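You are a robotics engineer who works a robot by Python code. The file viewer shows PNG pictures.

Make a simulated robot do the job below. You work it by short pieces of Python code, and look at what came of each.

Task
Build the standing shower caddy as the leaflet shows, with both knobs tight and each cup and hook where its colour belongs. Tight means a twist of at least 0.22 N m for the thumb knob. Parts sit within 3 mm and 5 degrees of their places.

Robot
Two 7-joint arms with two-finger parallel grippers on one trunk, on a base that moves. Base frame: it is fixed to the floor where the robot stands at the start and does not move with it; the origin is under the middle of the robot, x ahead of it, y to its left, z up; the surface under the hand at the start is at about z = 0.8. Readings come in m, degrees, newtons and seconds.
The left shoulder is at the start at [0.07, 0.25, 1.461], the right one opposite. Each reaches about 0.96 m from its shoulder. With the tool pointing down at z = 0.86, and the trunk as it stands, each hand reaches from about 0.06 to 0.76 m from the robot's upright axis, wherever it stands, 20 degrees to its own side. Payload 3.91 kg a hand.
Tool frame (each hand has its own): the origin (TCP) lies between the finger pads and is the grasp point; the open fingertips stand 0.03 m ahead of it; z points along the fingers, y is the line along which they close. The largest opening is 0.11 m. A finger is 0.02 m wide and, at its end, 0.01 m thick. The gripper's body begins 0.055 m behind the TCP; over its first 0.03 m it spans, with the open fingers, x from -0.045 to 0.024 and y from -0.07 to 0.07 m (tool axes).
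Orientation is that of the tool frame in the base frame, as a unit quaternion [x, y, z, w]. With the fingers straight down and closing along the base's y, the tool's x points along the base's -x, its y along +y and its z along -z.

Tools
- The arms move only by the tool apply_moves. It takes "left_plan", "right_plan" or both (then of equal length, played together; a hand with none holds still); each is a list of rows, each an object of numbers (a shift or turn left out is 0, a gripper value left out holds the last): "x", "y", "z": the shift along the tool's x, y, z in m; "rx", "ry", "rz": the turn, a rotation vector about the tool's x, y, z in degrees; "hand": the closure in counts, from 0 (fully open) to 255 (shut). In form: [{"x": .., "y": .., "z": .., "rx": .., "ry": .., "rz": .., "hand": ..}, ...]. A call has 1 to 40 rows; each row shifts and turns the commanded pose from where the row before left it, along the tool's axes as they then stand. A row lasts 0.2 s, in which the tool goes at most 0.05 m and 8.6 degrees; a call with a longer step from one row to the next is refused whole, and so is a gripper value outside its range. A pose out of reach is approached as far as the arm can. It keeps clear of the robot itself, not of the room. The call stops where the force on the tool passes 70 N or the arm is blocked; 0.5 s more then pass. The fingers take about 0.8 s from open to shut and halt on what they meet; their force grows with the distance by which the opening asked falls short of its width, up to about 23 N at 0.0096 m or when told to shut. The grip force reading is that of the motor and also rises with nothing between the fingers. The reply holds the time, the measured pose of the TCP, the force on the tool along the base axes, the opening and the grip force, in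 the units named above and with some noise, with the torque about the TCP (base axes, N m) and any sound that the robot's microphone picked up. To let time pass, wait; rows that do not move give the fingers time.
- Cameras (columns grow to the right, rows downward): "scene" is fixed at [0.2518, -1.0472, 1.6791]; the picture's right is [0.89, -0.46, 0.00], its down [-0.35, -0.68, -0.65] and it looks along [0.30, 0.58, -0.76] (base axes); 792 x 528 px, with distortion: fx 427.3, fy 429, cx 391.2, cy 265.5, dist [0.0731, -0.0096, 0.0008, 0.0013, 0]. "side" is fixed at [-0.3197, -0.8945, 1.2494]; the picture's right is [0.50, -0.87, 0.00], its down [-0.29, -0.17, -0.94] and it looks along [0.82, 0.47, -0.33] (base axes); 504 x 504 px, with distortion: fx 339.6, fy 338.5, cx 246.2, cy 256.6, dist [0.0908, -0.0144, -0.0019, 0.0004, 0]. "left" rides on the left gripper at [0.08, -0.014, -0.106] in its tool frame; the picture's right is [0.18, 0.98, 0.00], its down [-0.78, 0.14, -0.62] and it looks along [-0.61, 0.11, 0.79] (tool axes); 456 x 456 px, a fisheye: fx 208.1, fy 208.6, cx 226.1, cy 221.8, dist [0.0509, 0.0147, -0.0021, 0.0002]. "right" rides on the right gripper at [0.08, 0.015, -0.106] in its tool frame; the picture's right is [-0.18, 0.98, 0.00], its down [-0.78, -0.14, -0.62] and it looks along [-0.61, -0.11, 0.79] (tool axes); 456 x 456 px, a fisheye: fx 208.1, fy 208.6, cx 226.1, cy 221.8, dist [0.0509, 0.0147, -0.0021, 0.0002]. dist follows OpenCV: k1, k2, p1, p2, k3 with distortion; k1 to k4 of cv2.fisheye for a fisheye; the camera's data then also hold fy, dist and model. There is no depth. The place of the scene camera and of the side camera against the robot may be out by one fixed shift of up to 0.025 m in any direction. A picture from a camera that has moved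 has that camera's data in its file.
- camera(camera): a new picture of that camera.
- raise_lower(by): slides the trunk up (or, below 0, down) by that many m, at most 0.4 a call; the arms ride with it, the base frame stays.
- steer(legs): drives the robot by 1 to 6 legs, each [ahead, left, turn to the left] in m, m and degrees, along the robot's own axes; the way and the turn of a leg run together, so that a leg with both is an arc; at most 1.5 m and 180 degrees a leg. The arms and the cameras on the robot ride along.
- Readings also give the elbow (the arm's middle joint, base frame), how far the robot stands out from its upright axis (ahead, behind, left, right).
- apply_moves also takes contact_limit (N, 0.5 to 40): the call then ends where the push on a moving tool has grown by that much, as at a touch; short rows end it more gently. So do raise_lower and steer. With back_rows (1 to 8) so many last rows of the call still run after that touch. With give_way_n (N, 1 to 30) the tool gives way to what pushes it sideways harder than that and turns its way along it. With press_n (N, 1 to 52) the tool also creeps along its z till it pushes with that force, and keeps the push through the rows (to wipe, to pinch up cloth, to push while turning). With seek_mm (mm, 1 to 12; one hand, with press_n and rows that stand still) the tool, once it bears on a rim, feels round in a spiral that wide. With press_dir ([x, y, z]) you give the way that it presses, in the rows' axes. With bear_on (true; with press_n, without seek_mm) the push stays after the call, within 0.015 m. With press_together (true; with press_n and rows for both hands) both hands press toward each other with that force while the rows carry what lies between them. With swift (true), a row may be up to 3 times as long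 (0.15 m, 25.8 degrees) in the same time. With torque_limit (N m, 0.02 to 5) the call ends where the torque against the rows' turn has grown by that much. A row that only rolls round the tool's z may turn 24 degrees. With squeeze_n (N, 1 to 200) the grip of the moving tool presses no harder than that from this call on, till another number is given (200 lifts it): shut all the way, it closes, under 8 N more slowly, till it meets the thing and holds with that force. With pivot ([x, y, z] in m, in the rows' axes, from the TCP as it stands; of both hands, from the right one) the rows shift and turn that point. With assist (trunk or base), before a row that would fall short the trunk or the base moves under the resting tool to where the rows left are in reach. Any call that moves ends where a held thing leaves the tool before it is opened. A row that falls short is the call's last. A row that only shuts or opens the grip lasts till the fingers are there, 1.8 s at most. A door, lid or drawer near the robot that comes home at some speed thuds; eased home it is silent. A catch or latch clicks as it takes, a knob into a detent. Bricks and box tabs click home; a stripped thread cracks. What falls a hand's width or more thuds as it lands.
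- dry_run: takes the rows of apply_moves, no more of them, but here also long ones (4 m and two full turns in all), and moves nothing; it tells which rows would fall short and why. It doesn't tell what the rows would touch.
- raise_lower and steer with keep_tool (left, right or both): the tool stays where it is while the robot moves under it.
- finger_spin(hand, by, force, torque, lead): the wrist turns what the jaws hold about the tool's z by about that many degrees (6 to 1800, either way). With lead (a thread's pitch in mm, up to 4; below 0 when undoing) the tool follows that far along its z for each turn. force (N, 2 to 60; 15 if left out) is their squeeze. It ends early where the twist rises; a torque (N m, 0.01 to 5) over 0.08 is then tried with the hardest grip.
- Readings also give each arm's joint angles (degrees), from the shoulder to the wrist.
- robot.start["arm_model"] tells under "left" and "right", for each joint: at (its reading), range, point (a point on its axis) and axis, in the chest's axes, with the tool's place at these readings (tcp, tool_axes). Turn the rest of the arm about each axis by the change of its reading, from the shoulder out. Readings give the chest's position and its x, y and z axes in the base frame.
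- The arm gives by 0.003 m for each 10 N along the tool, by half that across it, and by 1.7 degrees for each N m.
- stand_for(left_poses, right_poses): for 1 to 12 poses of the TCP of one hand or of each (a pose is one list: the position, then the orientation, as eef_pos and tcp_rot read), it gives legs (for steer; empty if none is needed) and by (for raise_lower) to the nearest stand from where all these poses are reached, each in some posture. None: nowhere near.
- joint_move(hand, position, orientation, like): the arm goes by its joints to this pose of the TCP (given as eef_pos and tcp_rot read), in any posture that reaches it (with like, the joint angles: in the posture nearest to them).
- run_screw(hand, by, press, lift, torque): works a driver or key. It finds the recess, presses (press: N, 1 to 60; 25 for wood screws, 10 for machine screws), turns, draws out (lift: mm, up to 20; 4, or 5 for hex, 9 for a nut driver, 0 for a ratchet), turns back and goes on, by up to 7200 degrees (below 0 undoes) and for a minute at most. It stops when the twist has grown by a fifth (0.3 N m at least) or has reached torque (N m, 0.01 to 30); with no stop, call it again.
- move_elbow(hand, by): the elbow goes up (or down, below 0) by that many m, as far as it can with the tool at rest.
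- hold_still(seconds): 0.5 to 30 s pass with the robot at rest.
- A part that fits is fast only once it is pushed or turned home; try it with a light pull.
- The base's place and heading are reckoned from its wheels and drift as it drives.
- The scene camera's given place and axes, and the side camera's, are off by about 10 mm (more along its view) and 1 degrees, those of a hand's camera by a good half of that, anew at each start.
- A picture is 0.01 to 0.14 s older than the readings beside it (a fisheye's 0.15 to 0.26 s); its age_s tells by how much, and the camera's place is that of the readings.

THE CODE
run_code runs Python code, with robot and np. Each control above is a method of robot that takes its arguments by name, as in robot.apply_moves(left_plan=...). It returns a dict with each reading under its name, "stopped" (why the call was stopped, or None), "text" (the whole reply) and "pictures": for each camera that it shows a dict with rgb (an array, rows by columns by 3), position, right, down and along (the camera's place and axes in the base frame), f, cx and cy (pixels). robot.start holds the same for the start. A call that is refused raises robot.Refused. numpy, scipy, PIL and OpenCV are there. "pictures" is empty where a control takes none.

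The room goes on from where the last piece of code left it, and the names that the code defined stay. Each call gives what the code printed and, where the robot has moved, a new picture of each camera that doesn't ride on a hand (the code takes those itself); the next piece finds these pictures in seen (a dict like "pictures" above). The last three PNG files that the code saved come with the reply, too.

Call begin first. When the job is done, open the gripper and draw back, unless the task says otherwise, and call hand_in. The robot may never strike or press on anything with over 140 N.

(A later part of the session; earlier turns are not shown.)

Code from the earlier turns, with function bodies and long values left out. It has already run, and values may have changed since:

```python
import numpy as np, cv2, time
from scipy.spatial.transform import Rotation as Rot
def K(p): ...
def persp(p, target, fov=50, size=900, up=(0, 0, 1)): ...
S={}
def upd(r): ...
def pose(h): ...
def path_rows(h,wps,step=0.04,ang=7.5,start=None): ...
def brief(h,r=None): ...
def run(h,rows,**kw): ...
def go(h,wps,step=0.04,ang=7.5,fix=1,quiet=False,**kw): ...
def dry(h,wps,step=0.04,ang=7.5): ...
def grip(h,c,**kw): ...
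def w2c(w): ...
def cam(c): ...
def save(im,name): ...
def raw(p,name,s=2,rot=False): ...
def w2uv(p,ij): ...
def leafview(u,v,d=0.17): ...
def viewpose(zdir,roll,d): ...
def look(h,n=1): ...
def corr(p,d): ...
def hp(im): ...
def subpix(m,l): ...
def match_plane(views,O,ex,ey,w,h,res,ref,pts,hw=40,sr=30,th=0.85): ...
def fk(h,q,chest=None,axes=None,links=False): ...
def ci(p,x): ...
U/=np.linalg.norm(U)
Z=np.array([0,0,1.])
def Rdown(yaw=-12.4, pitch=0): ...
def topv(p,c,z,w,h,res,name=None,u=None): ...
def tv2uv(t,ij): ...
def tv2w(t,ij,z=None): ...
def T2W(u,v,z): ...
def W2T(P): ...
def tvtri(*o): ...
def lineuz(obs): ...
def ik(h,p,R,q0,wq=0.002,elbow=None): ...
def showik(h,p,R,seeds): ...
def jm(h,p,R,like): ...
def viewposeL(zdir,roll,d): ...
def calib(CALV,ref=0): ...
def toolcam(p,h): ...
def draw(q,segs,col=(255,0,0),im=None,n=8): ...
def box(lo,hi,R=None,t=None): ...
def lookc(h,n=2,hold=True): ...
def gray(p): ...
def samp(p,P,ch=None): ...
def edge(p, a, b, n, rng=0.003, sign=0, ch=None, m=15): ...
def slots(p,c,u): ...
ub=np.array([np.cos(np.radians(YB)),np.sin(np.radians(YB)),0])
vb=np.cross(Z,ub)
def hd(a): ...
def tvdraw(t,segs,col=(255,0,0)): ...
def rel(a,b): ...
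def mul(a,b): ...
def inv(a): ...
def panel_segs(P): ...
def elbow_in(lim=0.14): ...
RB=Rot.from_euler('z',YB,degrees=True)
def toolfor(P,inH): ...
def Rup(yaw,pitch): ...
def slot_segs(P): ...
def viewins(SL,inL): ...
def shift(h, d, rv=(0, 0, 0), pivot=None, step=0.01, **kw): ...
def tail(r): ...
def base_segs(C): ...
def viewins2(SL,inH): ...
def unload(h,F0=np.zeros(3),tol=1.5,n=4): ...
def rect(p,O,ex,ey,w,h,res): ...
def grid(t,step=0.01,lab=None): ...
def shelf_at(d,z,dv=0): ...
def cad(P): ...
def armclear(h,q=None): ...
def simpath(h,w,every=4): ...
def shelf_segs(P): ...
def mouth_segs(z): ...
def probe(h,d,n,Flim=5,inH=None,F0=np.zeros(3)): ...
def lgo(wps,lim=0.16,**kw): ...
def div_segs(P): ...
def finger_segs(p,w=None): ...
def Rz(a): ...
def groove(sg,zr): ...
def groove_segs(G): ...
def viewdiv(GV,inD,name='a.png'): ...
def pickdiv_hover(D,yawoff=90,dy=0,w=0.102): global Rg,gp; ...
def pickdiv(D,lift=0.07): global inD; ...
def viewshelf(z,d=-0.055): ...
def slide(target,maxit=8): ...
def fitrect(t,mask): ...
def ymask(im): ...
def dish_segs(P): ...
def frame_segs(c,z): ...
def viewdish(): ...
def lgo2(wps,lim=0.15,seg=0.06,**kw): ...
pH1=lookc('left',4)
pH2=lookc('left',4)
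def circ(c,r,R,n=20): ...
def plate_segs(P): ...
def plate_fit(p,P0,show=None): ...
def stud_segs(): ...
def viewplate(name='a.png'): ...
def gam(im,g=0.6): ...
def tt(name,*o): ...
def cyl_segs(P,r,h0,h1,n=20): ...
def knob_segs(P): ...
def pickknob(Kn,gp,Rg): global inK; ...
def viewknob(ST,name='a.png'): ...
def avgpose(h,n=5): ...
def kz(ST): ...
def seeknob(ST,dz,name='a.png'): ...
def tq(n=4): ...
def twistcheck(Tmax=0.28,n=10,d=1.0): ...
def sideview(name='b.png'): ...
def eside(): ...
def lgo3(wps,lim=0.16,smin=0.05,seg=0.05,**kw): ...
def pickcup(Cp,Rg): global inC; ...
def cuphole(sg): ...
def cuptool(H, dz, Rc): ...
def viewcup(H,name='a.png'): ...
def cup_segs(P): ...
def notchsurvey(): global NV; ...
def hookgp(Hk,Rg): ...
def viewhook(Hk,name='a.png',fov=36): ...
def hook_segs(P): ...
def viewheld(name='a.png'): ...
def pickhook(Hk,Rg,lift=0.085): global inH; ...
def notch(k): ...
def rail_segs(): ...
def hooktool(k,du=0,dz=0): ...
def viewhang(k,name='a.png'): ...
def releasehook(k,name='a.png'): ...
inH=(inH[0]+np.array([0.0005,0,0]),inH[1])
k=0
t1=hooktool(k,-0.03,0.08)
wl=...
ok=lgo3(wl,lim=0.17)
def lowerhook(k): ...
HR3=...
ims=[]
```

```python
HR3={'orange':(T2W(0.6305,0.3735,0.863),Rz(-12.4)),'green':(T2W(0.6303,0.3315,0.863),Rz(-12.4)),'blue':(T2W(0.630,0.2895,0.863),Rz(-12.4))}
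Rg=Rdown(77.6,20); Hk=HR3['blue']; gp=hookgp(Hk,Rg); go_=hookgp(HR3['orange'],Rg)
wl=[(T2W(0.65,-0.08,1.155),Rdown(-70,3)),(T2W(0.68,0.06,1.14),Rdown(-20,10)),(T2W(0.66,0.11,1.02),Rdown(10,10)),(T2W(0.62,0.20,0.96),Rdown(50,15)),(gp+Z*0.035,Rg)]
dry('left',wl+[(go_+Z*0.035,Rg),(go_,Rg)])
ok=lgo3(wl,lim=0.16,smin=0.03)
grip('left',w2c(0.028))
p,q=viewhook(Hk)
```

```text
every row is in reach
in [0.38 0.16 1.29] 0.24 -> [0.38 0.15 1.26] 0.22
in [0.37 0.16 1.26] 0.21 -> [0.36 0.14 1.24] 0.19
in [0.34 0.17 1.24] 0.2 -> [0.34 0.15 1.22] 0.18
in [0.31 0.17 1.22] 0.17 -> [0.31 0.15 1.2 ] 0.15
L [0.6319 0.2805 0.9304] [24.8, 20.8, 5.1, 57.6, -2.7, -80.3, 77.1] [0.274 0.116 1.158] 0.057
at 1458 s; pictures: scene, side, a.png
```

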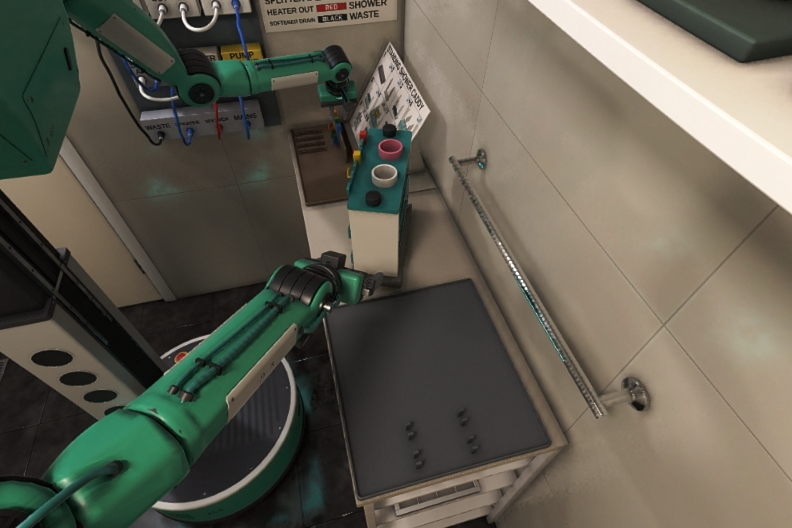

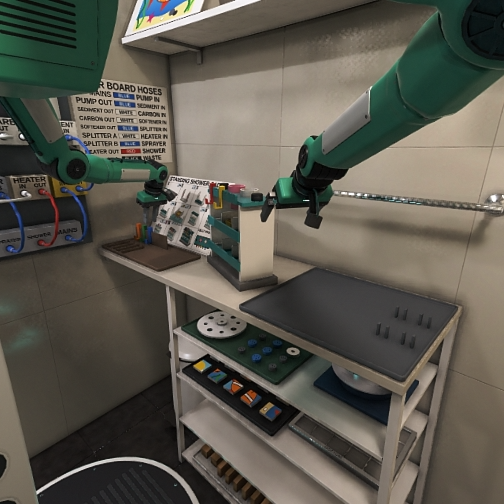

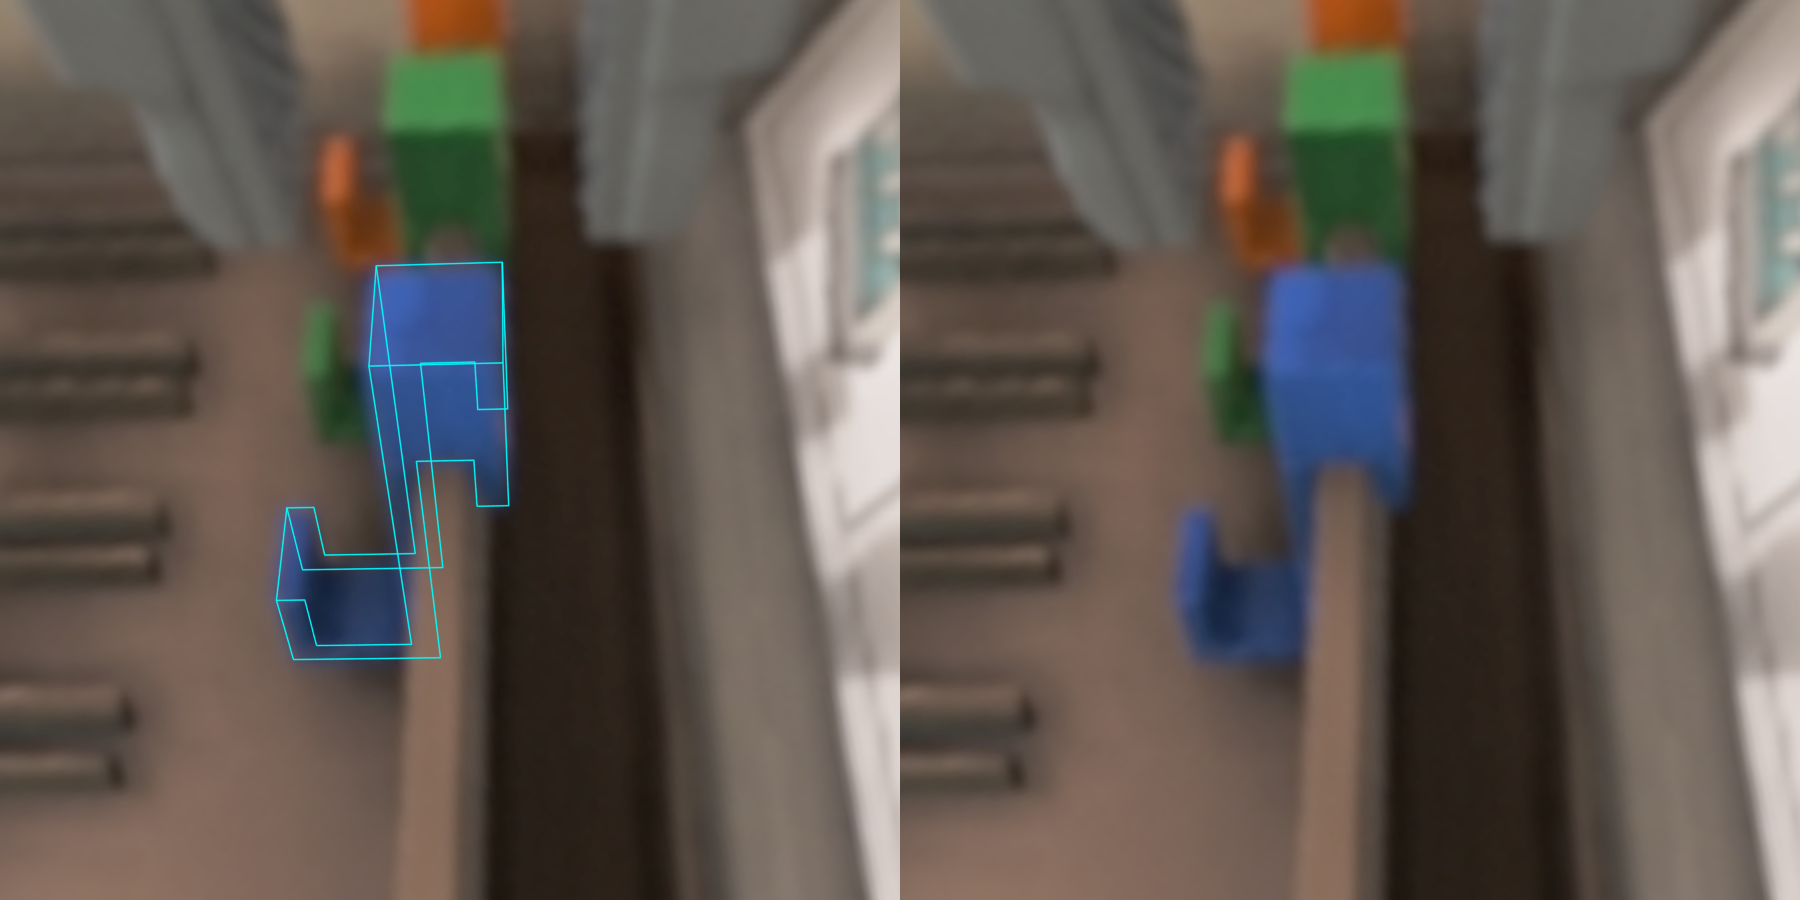

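```python
print(pickhook(Hk,Rg,0.08)); print(W2T(S['left_elbow']))
```

```text
left t 1460.5 pos [0.6746 0.1375 0.9144] z [ 0.073  0.331 -0.941] x [-0.206 -0.918 -0.339] F [-0.2, 0.0, 0.4] T [-0.01, 0.02, -0.02] w 0.0282 gf 0.1 stopped None
left t 1462.6 pos [0.6755 0.1379 0.8961] z [ 0.075  0.336 -0.939] x [-0.199 -0.917 -0.345] F [-0.4, 0.6, 0.4] T [-0.02, 0.03, 0.0] w 0.0282 gf 0.0 stopped None
left t 1463.7 pos [0.676  0.1381 0.896 ] z [ 0.074  0.338 -0.938] x [-0.198 -0.917 -0.346] F [0.5, 0.2, 0.4] T [-0.02, 0.01, 0.0] w 0.014 gf 12.7 stopped None
[0.0014 0.0001 0.0331] [ 116.4849 -116.0901  -20.7357]
left t 1467.0 pos [0.6769 0.1391 0.9762] z [ 0.074  0.338 -0.938] x [-0.198 -0.917 -0.346] F [-0.9, -0.3, 0.0] T [0.01, 0.03, -0.02] w 0.014 gf 12.3 stopped None
True
[0.2683 0.1223 1.1639]
at 1468 s; pictures: scene, side, a.png
```

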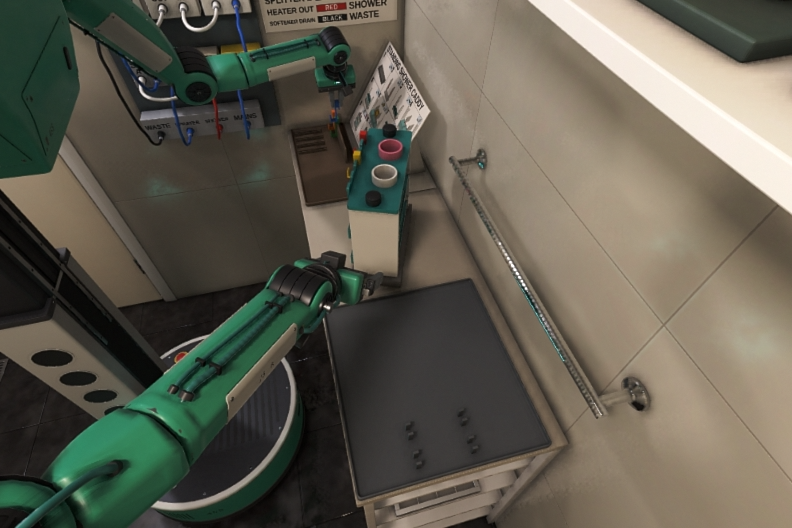

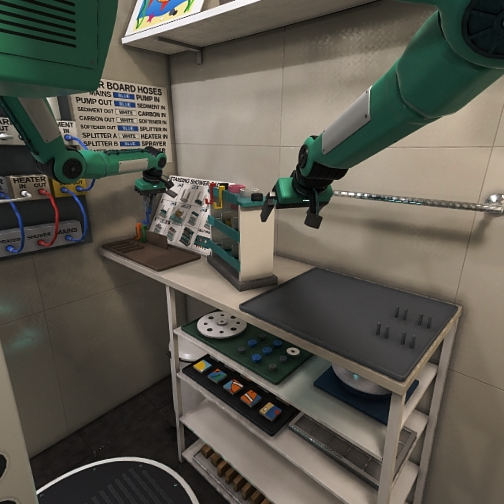

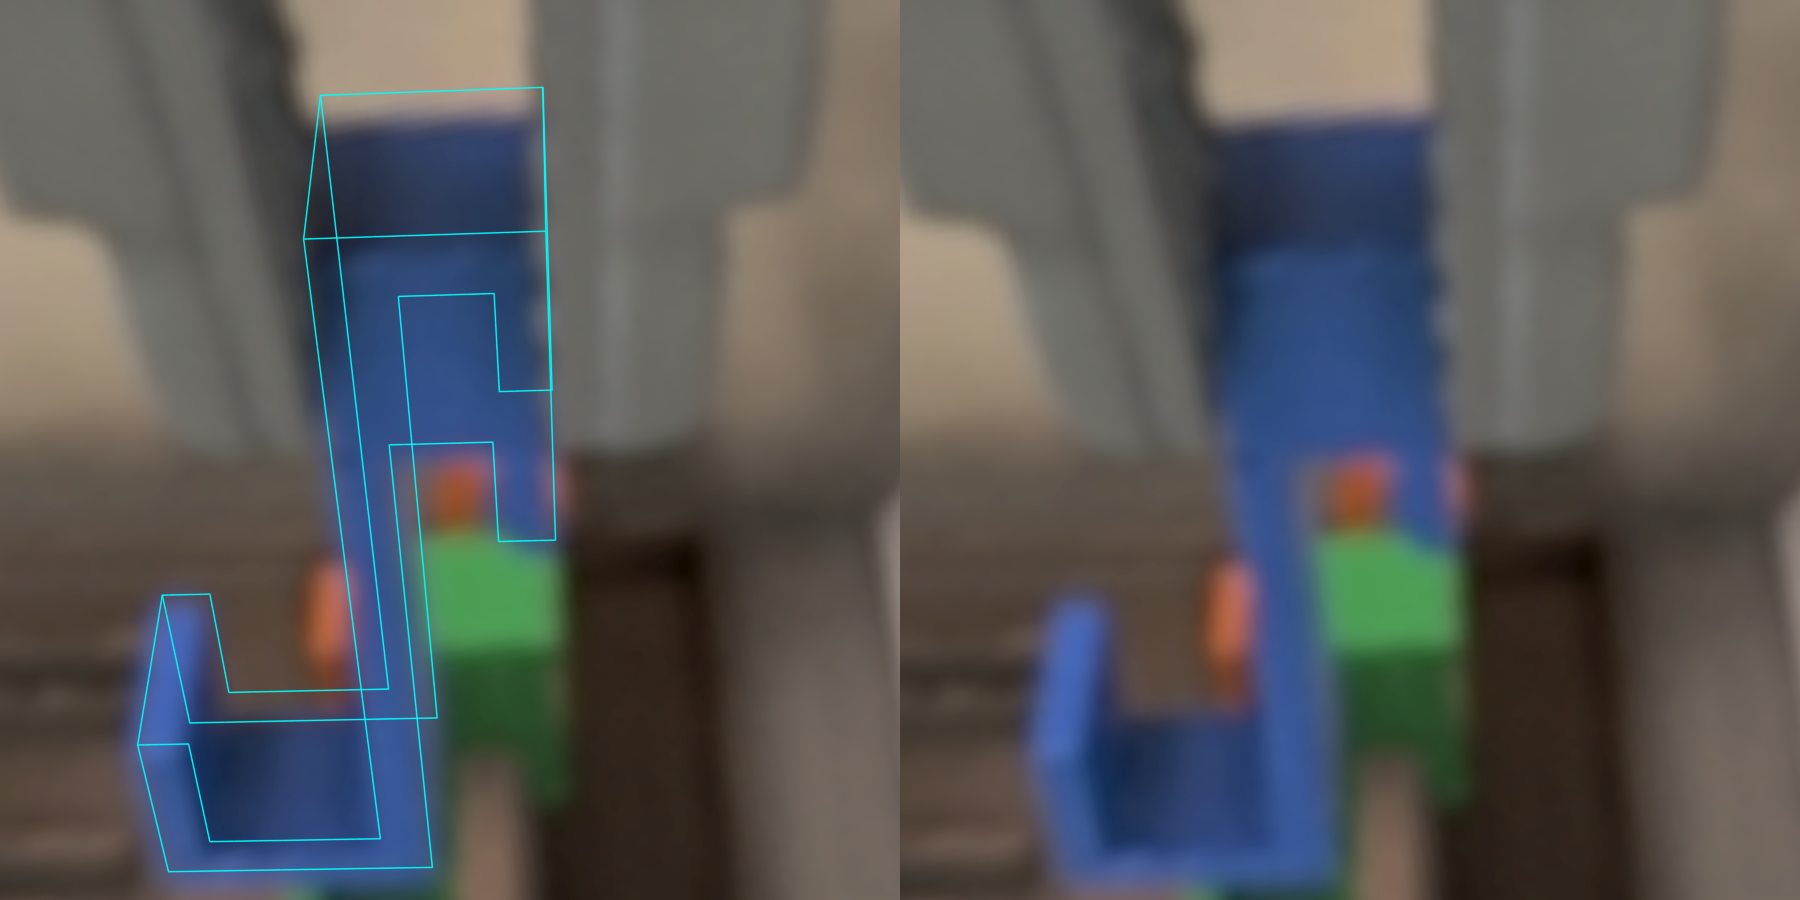

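```python
inH=(inH[0]+np.array([0.001,0,0.0006]),inH[1])
def carryrack(k):
    t1=hooktool(k,-0.03,0.085)
    wl=[(T2W(0.64,0.17,1.0),Rdown(30,15)),(T2W(0.68,0.08,1.06),Rdown(0,12)),(T2W(0.68,0.06,1.20),Rdown(-10,15)),(T2W(0.63,-0.10,1.205),Rdown(10,15)),t1,hooktool(k,-0.02,0.024)]
    ok=lgo3(wl,lim=0.17,smin=0.07)
    if ok:
        go('left',[hooktool(k,0.0004,0.022)],step=0.004,contact_limit=2)
        return viewhang(k)
k=-2; rr=carryrack(k)
```

```text
L [ 0.554  -0.2438  1.1293] [66.8, 15.9, -90.1, 97.9, 56.6, -104.3, 149.2] [0.457 0.063 1.339] 0.27
left t 1488.1 pos [ 0.5035 -0.3695  1.1271] z [ 0.196  0.284 -0.939] x [-0.536 -0.77  -0.345] F [-0.2, 0.5, -0.4] T [0.0, -0.01, -0.01] w 0.014 gf 12.0 stopped None
hook [-0.8 -2.1 22. ] [ 0.  0. -0.]
at 1489 s; pictures: scene, side, a.png
```

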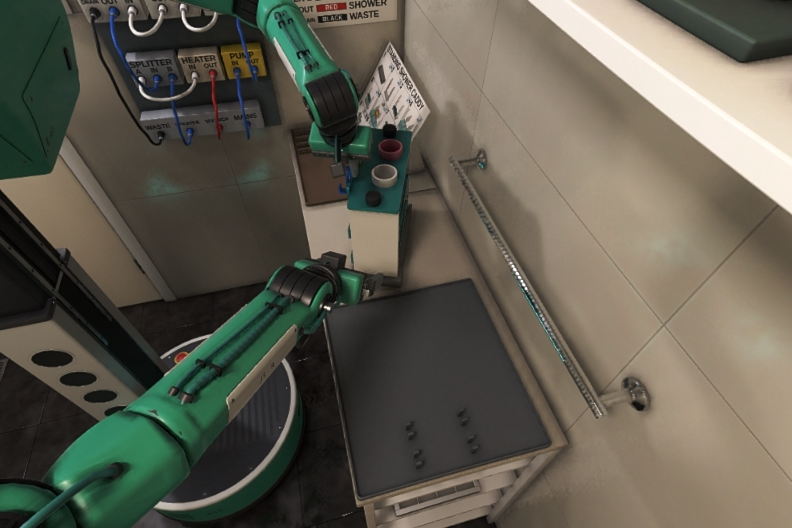

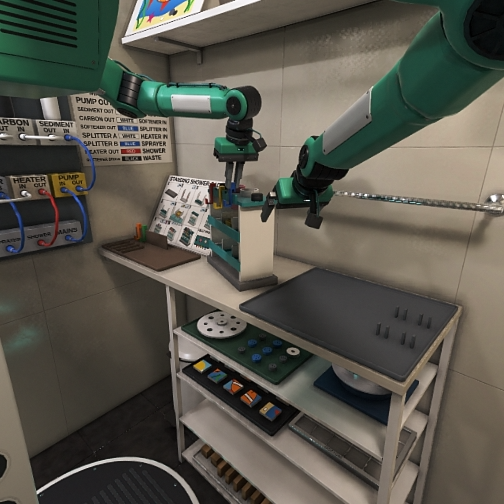

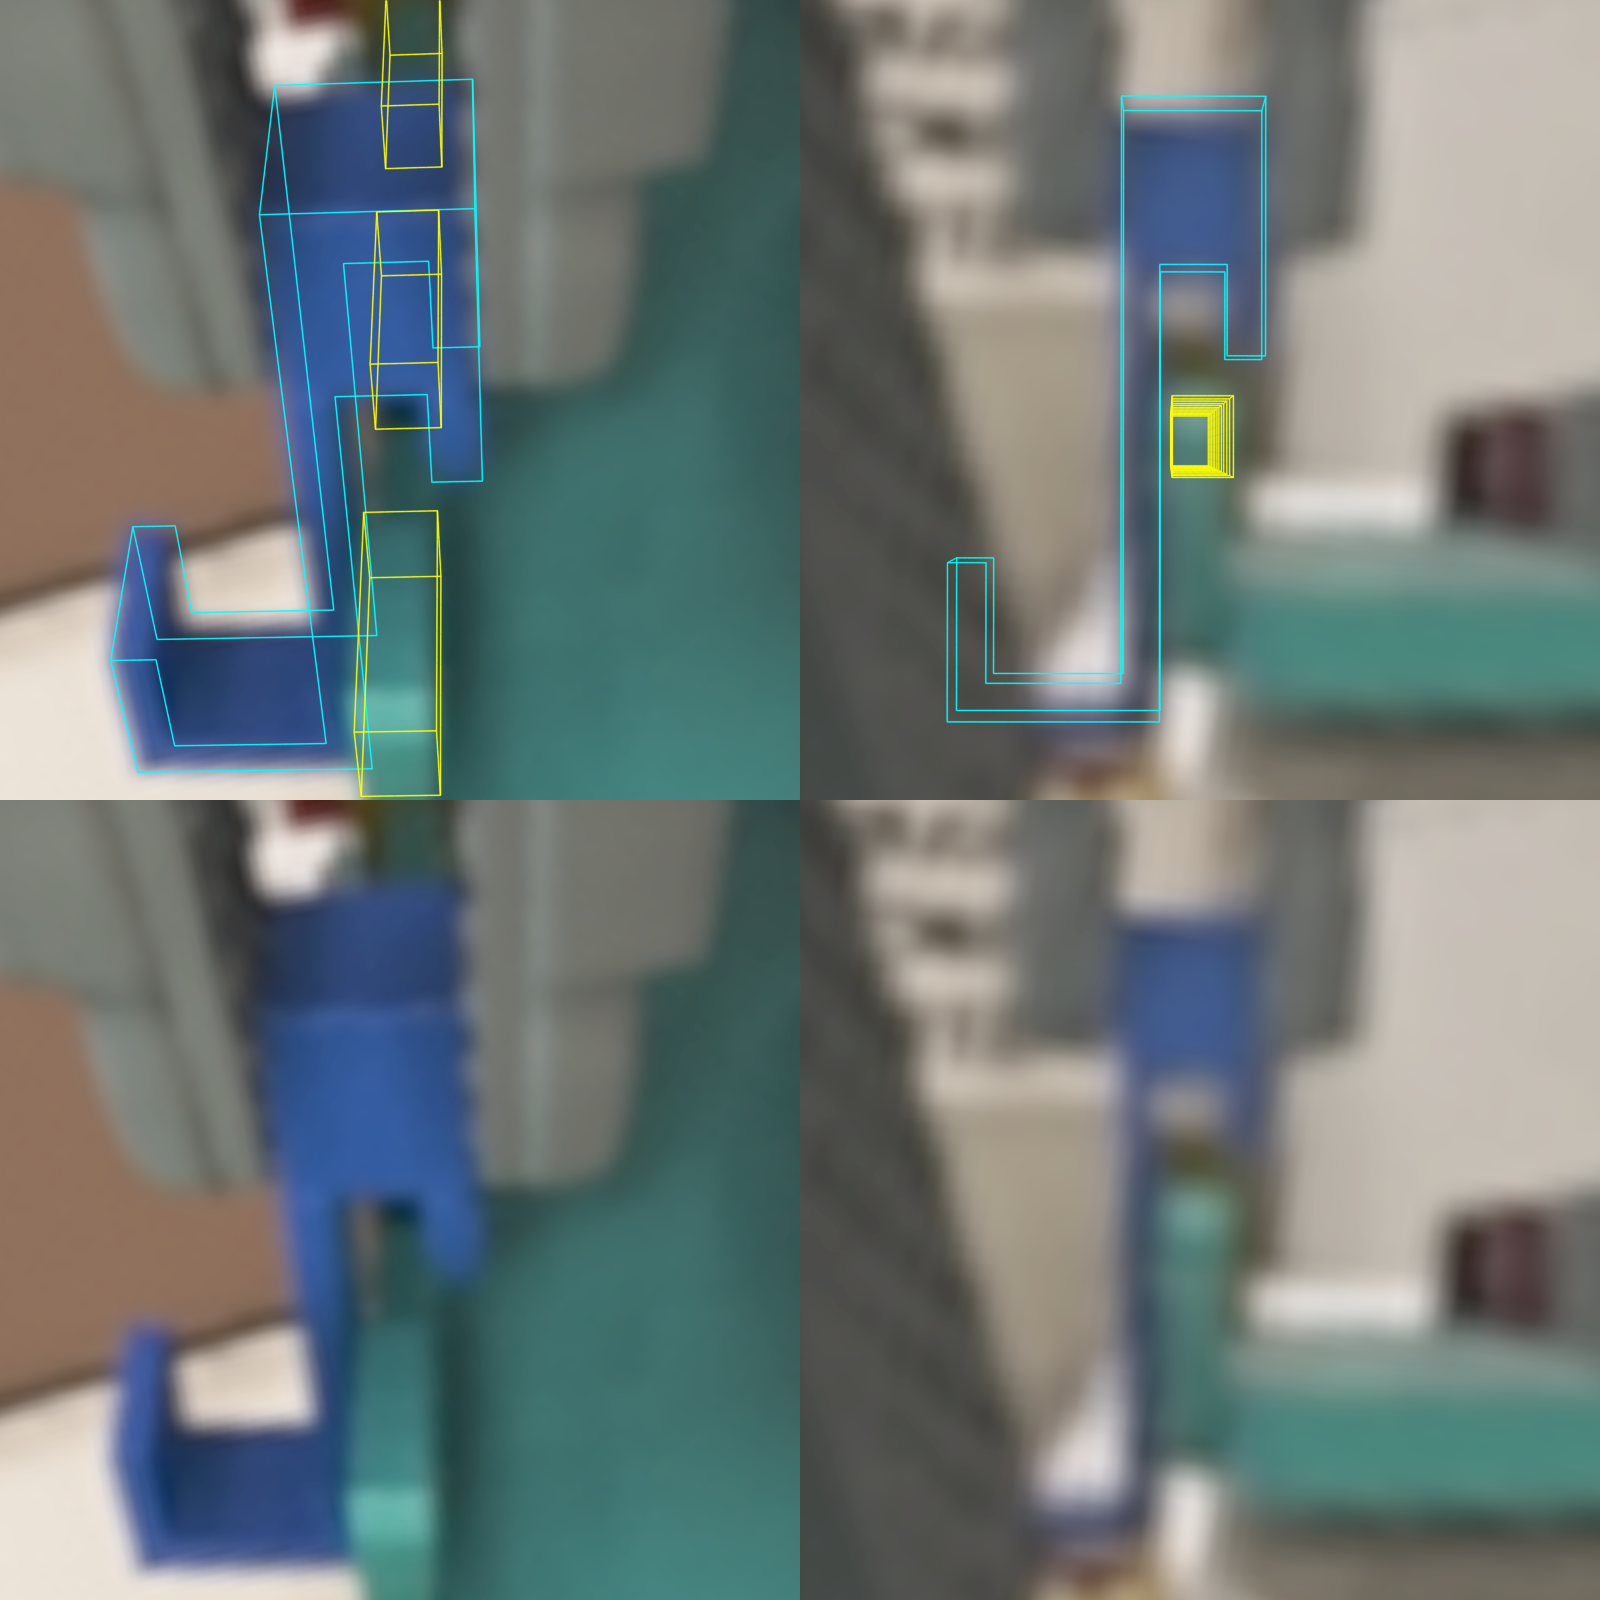

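```python
shift('left',vb*0.0023+ub*0.0004)
print(lowerhook(k))
```

```text
STOPPED: stopped in row 12 (left hand): the force on the tool changed by as much as was asked; the commanded pose now lies on the row's line, as far along as the tool got
left t 1492.5 pos [ 0.5055 -0.3688  1.1128] z [ 0.195  0.285 -0.939] x [-0.534 -0.772 -0.345] F [-1.2, 0.0, -0.5] T [-0.03, 0.07, 0.02] w 0.014 gf 12.3 stopped stopped in row 12 (left hand): the force on the tool changed by as much as was asked; the commanded pose now lies on the row's line, as far along as the tool got
[-1.0083 -0.9322  0.12  ] [ 0.3 -0.2  7.5]
hook [0.7 0.8 7.5] [0.  0.1 0. ]
False
at 1494 s; pictures: scene, side, a.png
```

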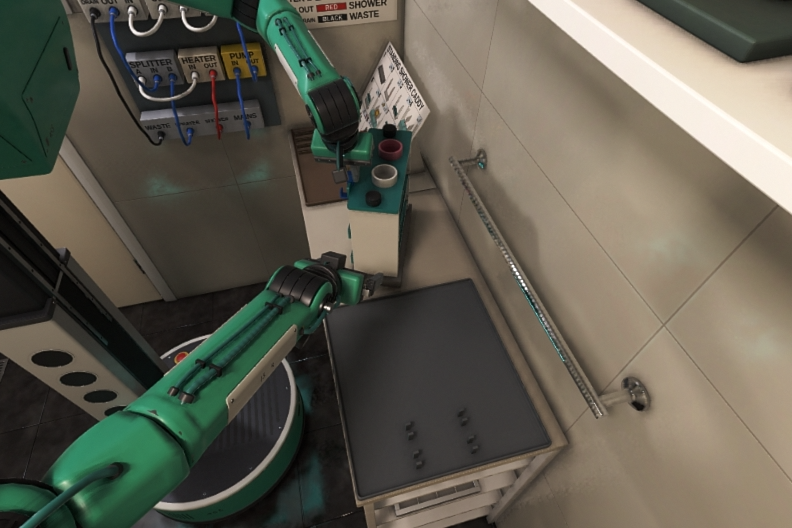

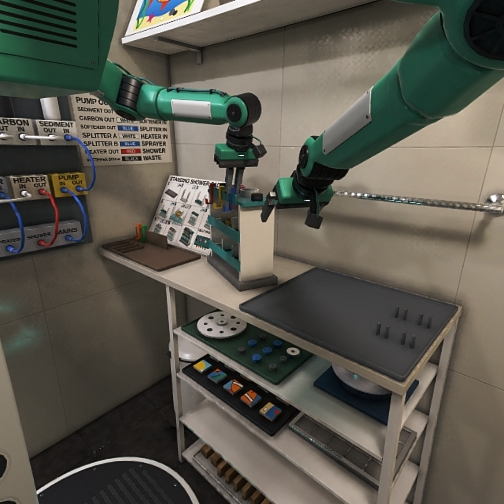

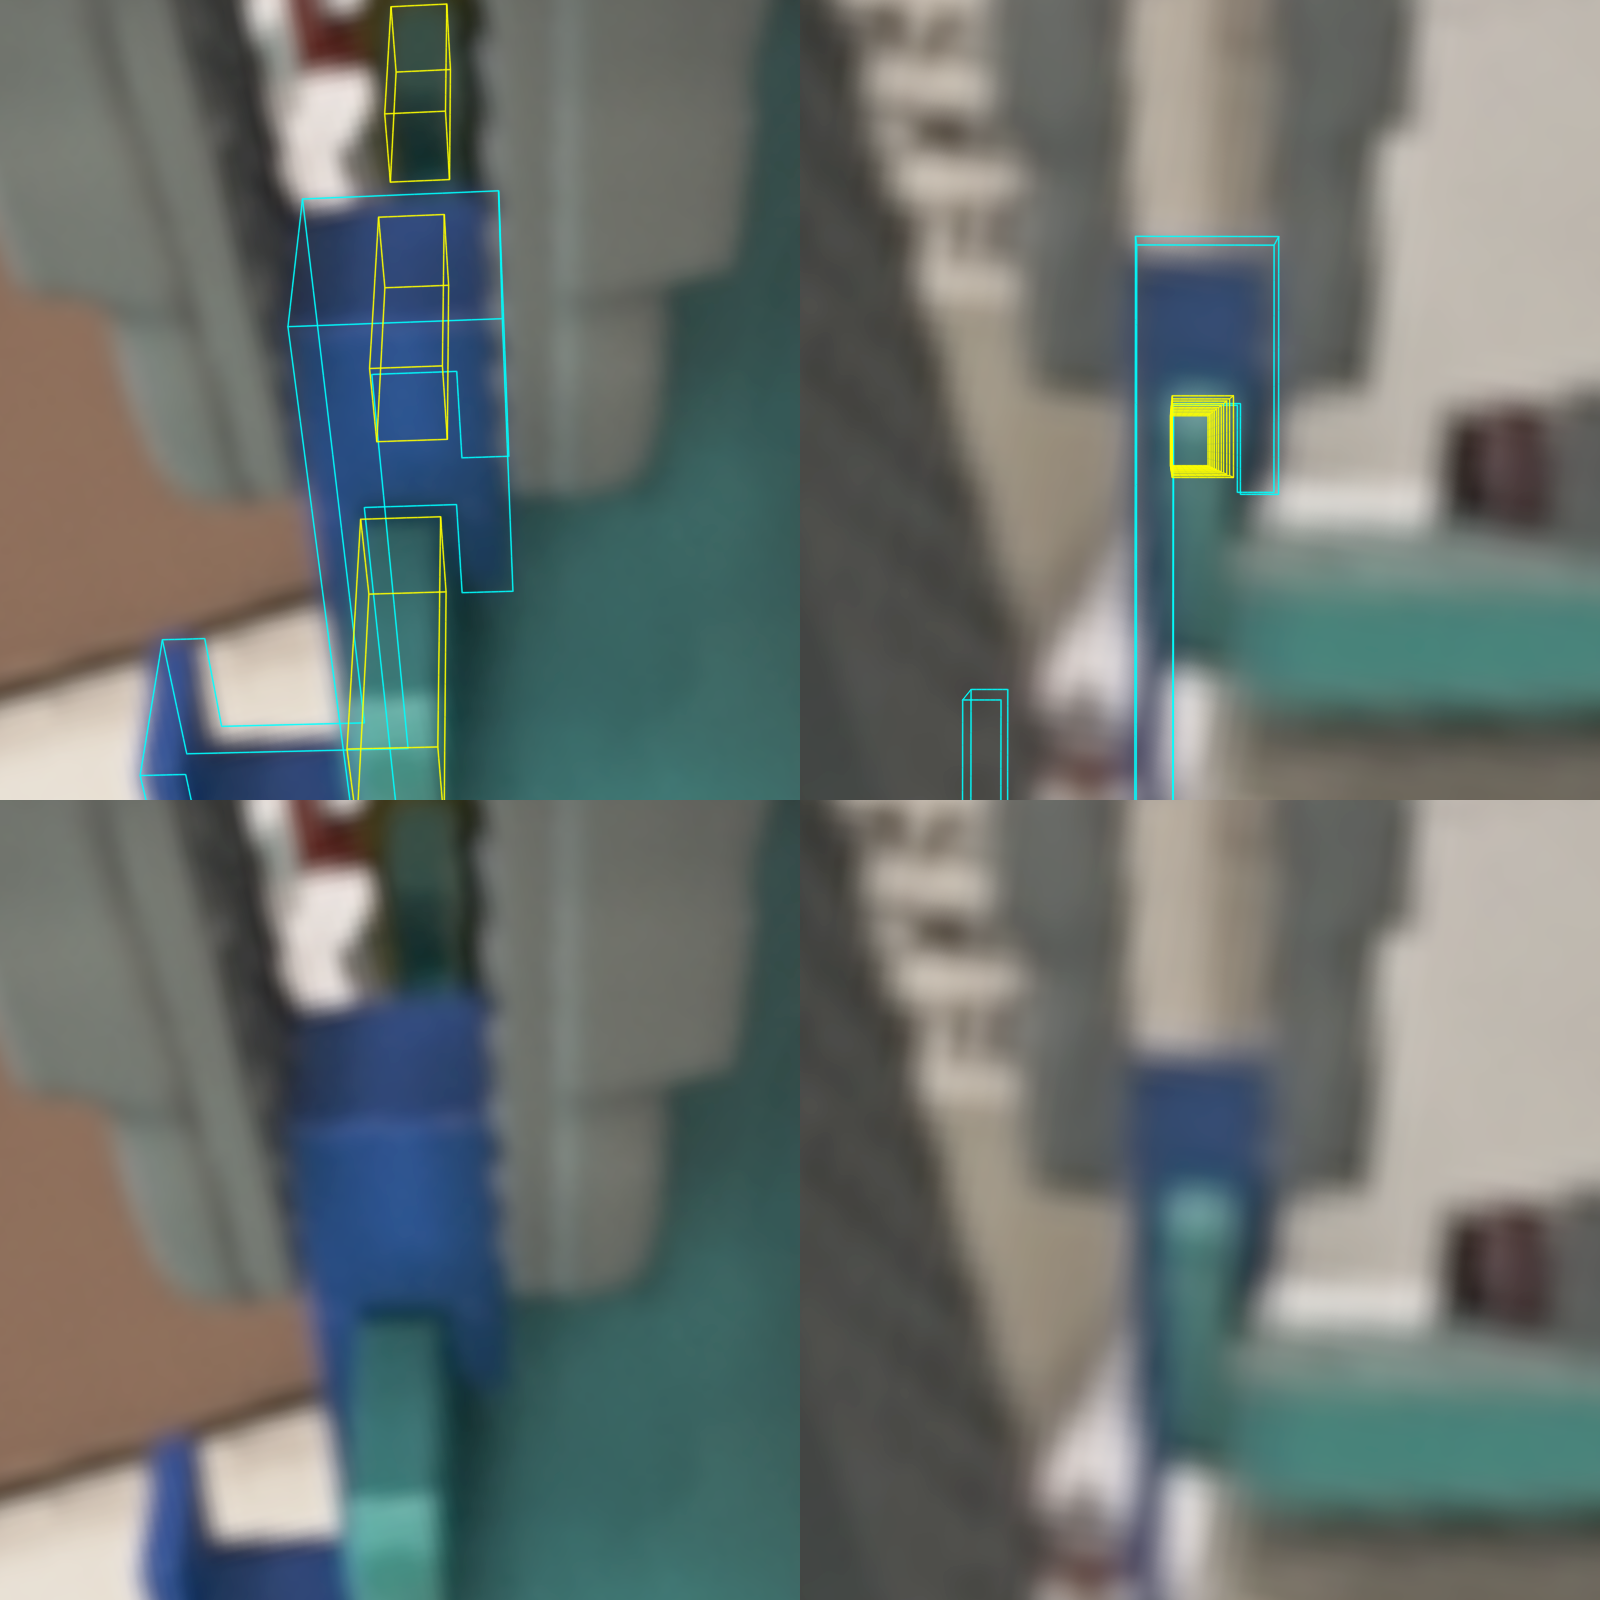

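```python
shift('left',-vb*0.0013-ub*0.0005)
r=shift('left',-Z*0.011,step=0.001,contact_limit=2); brief('left')
F=RB.inv().apply(upd(robot.hold_still(seconds=0.5))['left_mean force'])
rr=rel(notch(k),mul(pose('left'),inH)); print(F,(rr[0]*1000).round(1))
if rr[0][2]<0.003: releasehook(k)
else: viewhang(k)
```

```text
STOPPED: stopped in row 7 (left hand): the force on the tool changed by as much as was asked; the commanded pose now lies on the row's line, as far along as the tool got
left t 1496.5 pos [ 0.505  -0.3691  1.1069] z [ 0.196  0.287 -0.938] x [-0.534 -0.771 -0.348] F [-0.5, 0.8, 2.4] T [0.02, -0.03, -0.01] w 0.014 gf 12.0 stopped stopped in row 7 (left hand): the force on the tool changed by as much as was asked; the commanded pose now lies on the row's line, as far along as the tool got
[ 0.4668 -0.0409  1.05  ] [-0.3 -0.9  1.5]
[-57.6 -81.9 251.5] [ 1.9 -0.1  2.3] [-0.02 -0.08  0.02]
[-57.5 -81.9 251.5] [1.8 0.3 4.7] [ 0.02 -0.07  0.03]
force [-0.01 -0.17 -0.14]
at 1505 s; pictures: scene, side, a.png
```

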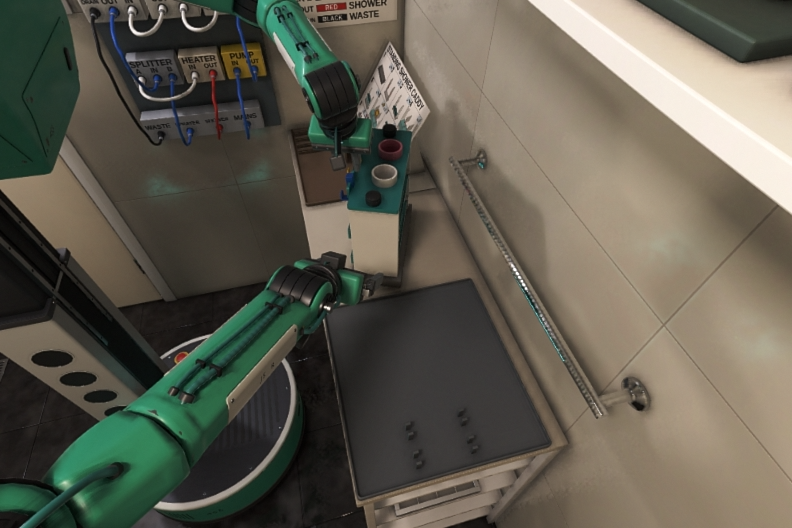

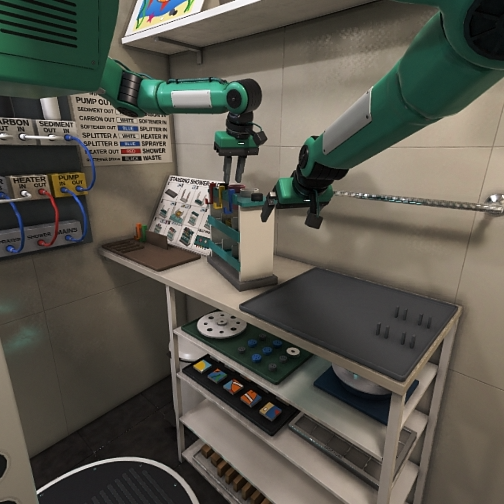

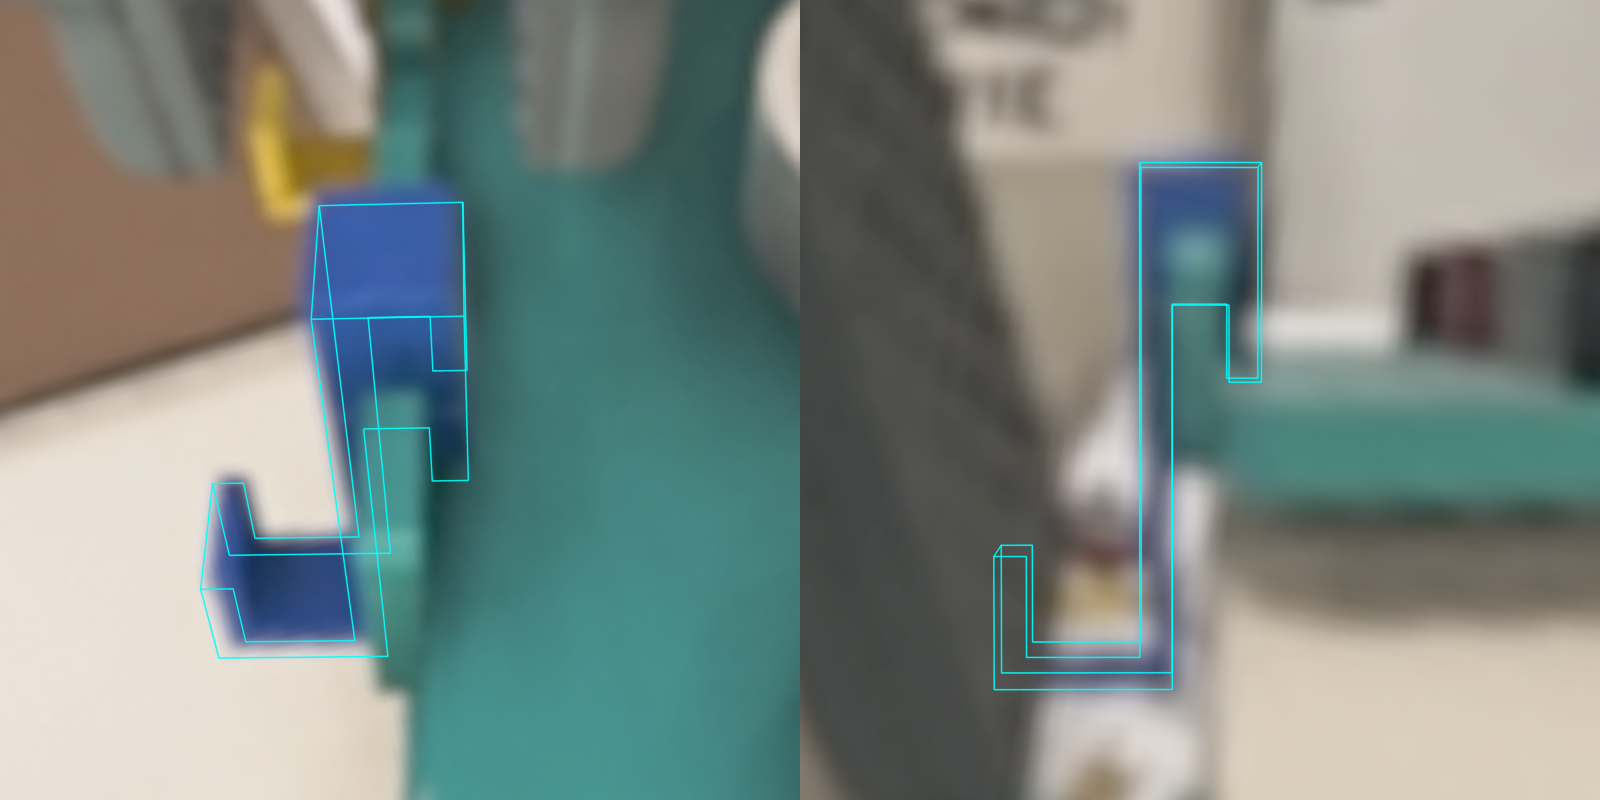

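```python
Rg=Rdown(77.6,20); Hk=(HR3['green'][0]-Z*0.001,HR3['green'][1]); gp=hookgp(Hk,Rg)
def torack(gp):
    wl=[(T2W(0.62,-0.12,1.17),Rdown(20,15)),(T2W(0.68,0.06,1.15),Rdown(0,12)),(T2W(0.66,0.11,1.02),Rdown(10,10)),(T2W(0.62,0.22,0.96),Rdown(50,15)),(gp+Z*0.035,Rg)]
    ok=lgo3(wl,lim=0.16,smin=0.03); grip('left',w2c(0.028)); return ok
ok=torack(gp)
p,q=viewhook(Hk)
```

```text
in [0.42 0.19 1.39] 0.29 -> [0.42 0.19 1.38] 0.29
in [0.4  0.22 1.39] 0.29 -> [0.39 0.21 1.38] 0.29
in [0.38 0.24 1.38] 0.28 -> [0.37 0.24 1.36] 0.28
in [0.35 0.26 1.37] 0.27 -> [0.35 0.25 1.35] 0.27
in [0.33 0.27 1.35] 0.26 -> [0.33 0.26 1.34] 0.25
in [0.32 0.26 1.32] 0.25 -> [0.31 0.25 1.3 ] 0.24
in [0.3  0.25 1.29] 0.23 -> [0.29 0.24 1.27] 0.22
in [0.29 0.24 1.25] 0.21 -> [0.28 0.22 1.23] 0.2
in [0.26 0.23 1.23] 0.2 -> [0.26 0.21 1.21] 0.19
in [0.24 0.21 1.2 ] 0.18 -> [0.24 0.19 1.18] 0.16
in [0.23 0.19 1.18] 0.15 -> [0.23 0.17 1.16] 0.14
in [0.24 0.17 1.17] 0.12 -> [0.24 0.13 1.15] 0.09
L [0.631  0.3219 0.9284] [27.0, 24.2, 4.4, 51.7, -0.4, -77.1, 75.8] [0.286 0.135 1.177] 0.058
at 1530 s; pictures: scene, side, a.png
```

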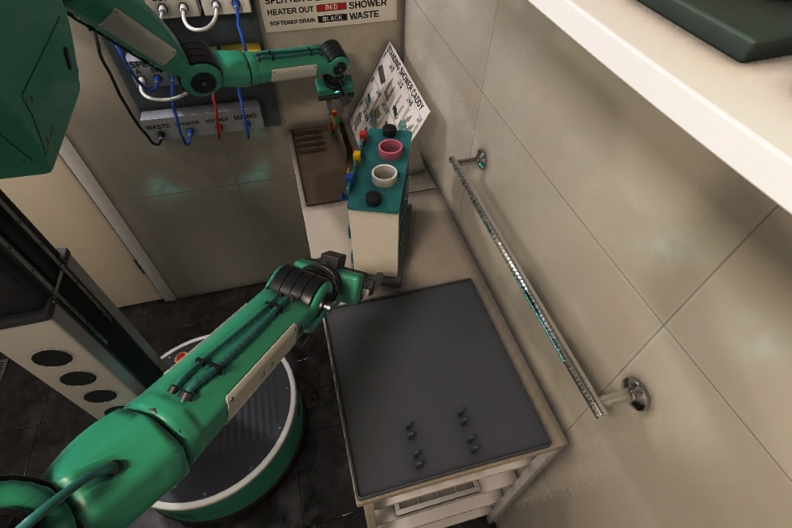

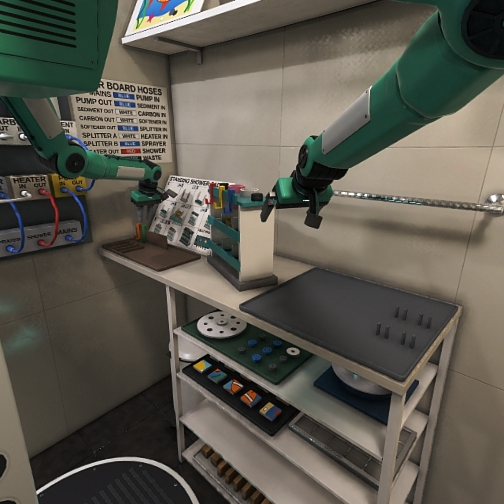

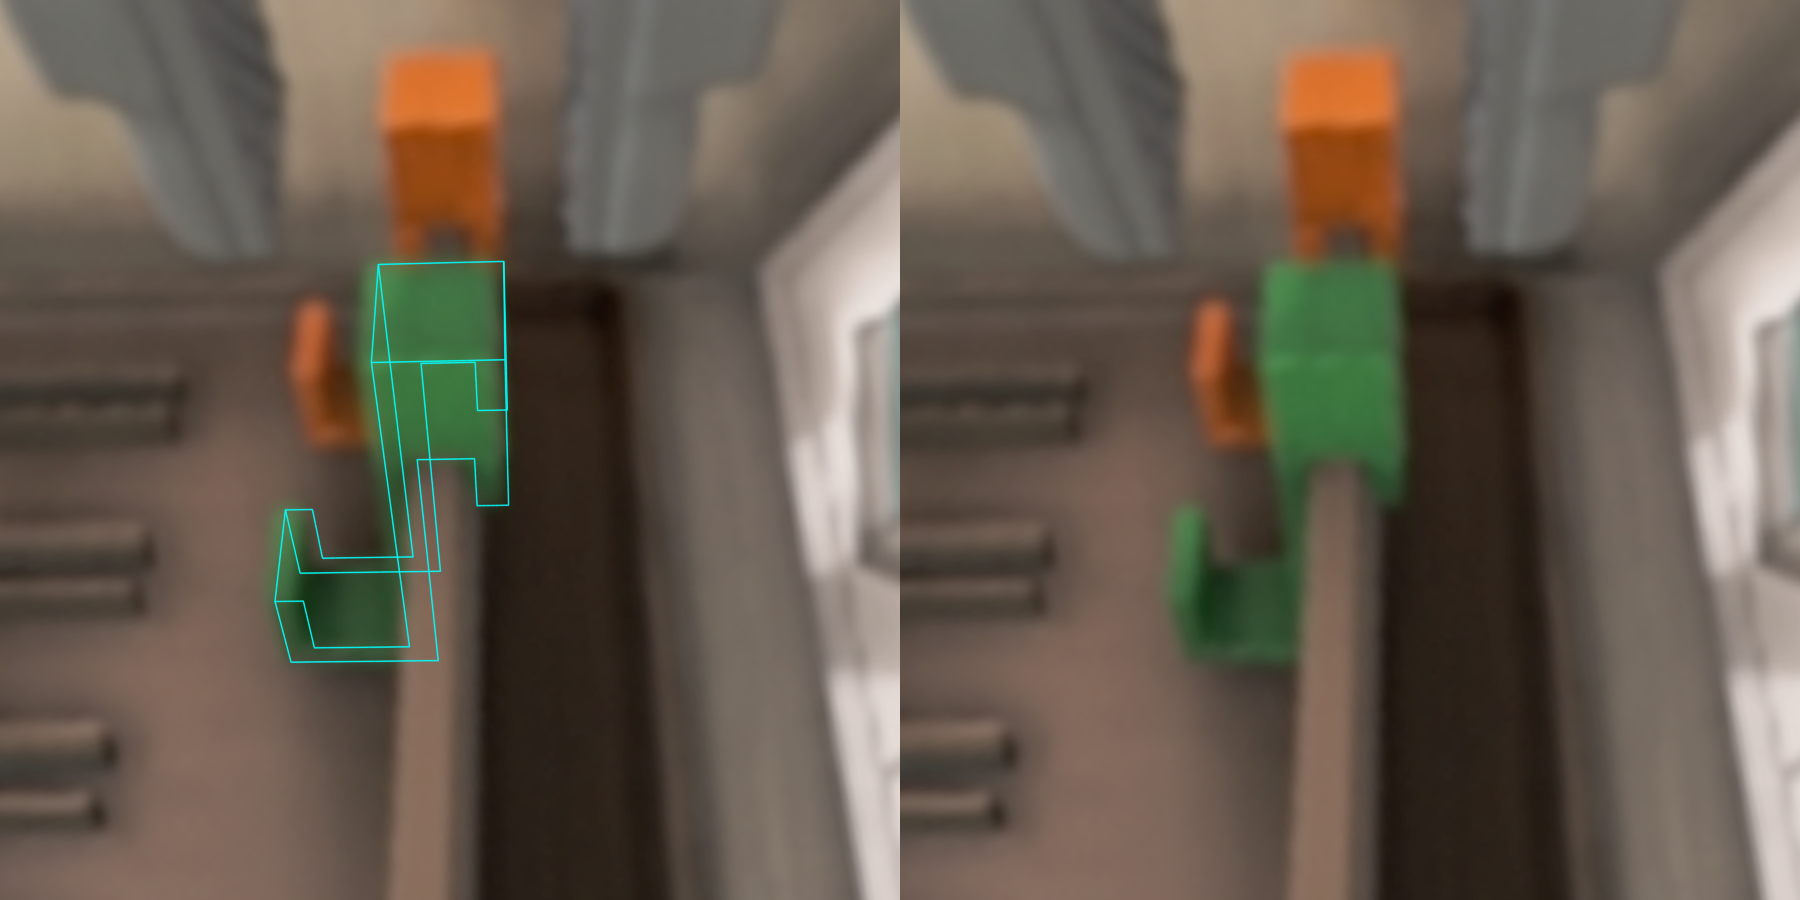

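```python
def lgo3(wps,lim=0.16,smin=0.05,seg=0.05,**kw):
    for wp in wps:
        p0,R0=pose('left'); R1=wp[1] if wp[1] is not None else R0
        n=int(max(1,np.ceil(np.linalg.norm(wp[0]-p0)/seg),np.ceil(np.degrees((R0.inv()*R1).magnitude())/15)))
        for i in range(1,n+1):
            f=i/n; tp=p0+(wp[0]-p0)*f; r=go('left',[(tp,R0*Rot.from_rotvec((R0.inv()*R1).as_rotvec()*f))],fix=0,quiet=True,step=kw.get('step',0.03))
            if r['stopped'] or np.linalg.norm(pose('left')[0]-tp)>0.012: print('STOP',r['stopped'],W2T(pose('left')[0]),S['left_joint angles']); return False
            e=W2T(S['left_elbow']); s=eside()
            if e[1]>lim:
                for j in range(6):
                    z0=S['left_elbow'][2]; upd(robot.move_elbow(hand='left',by=-0.035 if eside()>0.2 else -0.02))
                    if W2T(S['left_elbow'])[1]<lim-0.01 or z0-S['left_elbow'][2]<0.004: break
                print('in',e.round(2),round(s,2),'->',W2T(S['left_elbow']).round(2),round(eside(),2))
            elif 0<s<smin and e[1]<lim-0.07: upd(robot.move_elbow(hand='left',by=0.012)); print('out',e.round(2),round(s,2),'->',W2T(S['left_elbow']).round(2),round(eside(),2))
    print('L',W2T(pose('left')[0]),S['left_joint angles'],W2T(S['left_elbow']).round(3),round(eside(),3)); return True
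Hk=(Hk[0]-U*0.0007,Hk[1])
print(pickhook(Hk,Rg,0.08)); print(W2T(S['left_elbow']))
```

```text
left t 1532.0 pos [0.6831 0.1771 0.9139] z [ 0.074  0.332 -0.94 ] x [-0.2   -0.919 -0.341] F [0.2, -0.1, -0.3] T [0.02, 0.02, 0.0] w 0.0282 gf 0.0 stopped None
left t 1534.3 pos [0.6852 0.1802 0.8963] z [ 0.067  0.335 -0.94 ] x [-0.201 -0.918 -0.341] F [-0.6, 0.7, 0.3] T [-0.03, -0.01, -0.02] w 0.0282 gf 0.1 stopped None
left t 1535.0 pos [0.685  0.1799 0.8944] z [ 0.068  0.333 -0.94 ] x [-0.198 -0.919 -0.34 ] F [0.1, -0.6, -0.3] T [0.01, 0.02, 0.02] w 0.0145 gf 11.1 stopped None
[0.0026 0.0007 0.034 ] [ 116.8635 -116.2926  -20.7069]
left t 1538.6 pos [0.6838 0.178  0.975 ] z [ 0.067  0.332 -0.941] x [-0.201 -0.919 -0.339] F [0.4, -0.8, -0.3] T [-0.02, -0.01, -0.01] w 0.0144 gf 12.0 stopped None
True
[0.2756 0.1424 1.1743]
at 1539 s; pictures: scene, side, a.png
```

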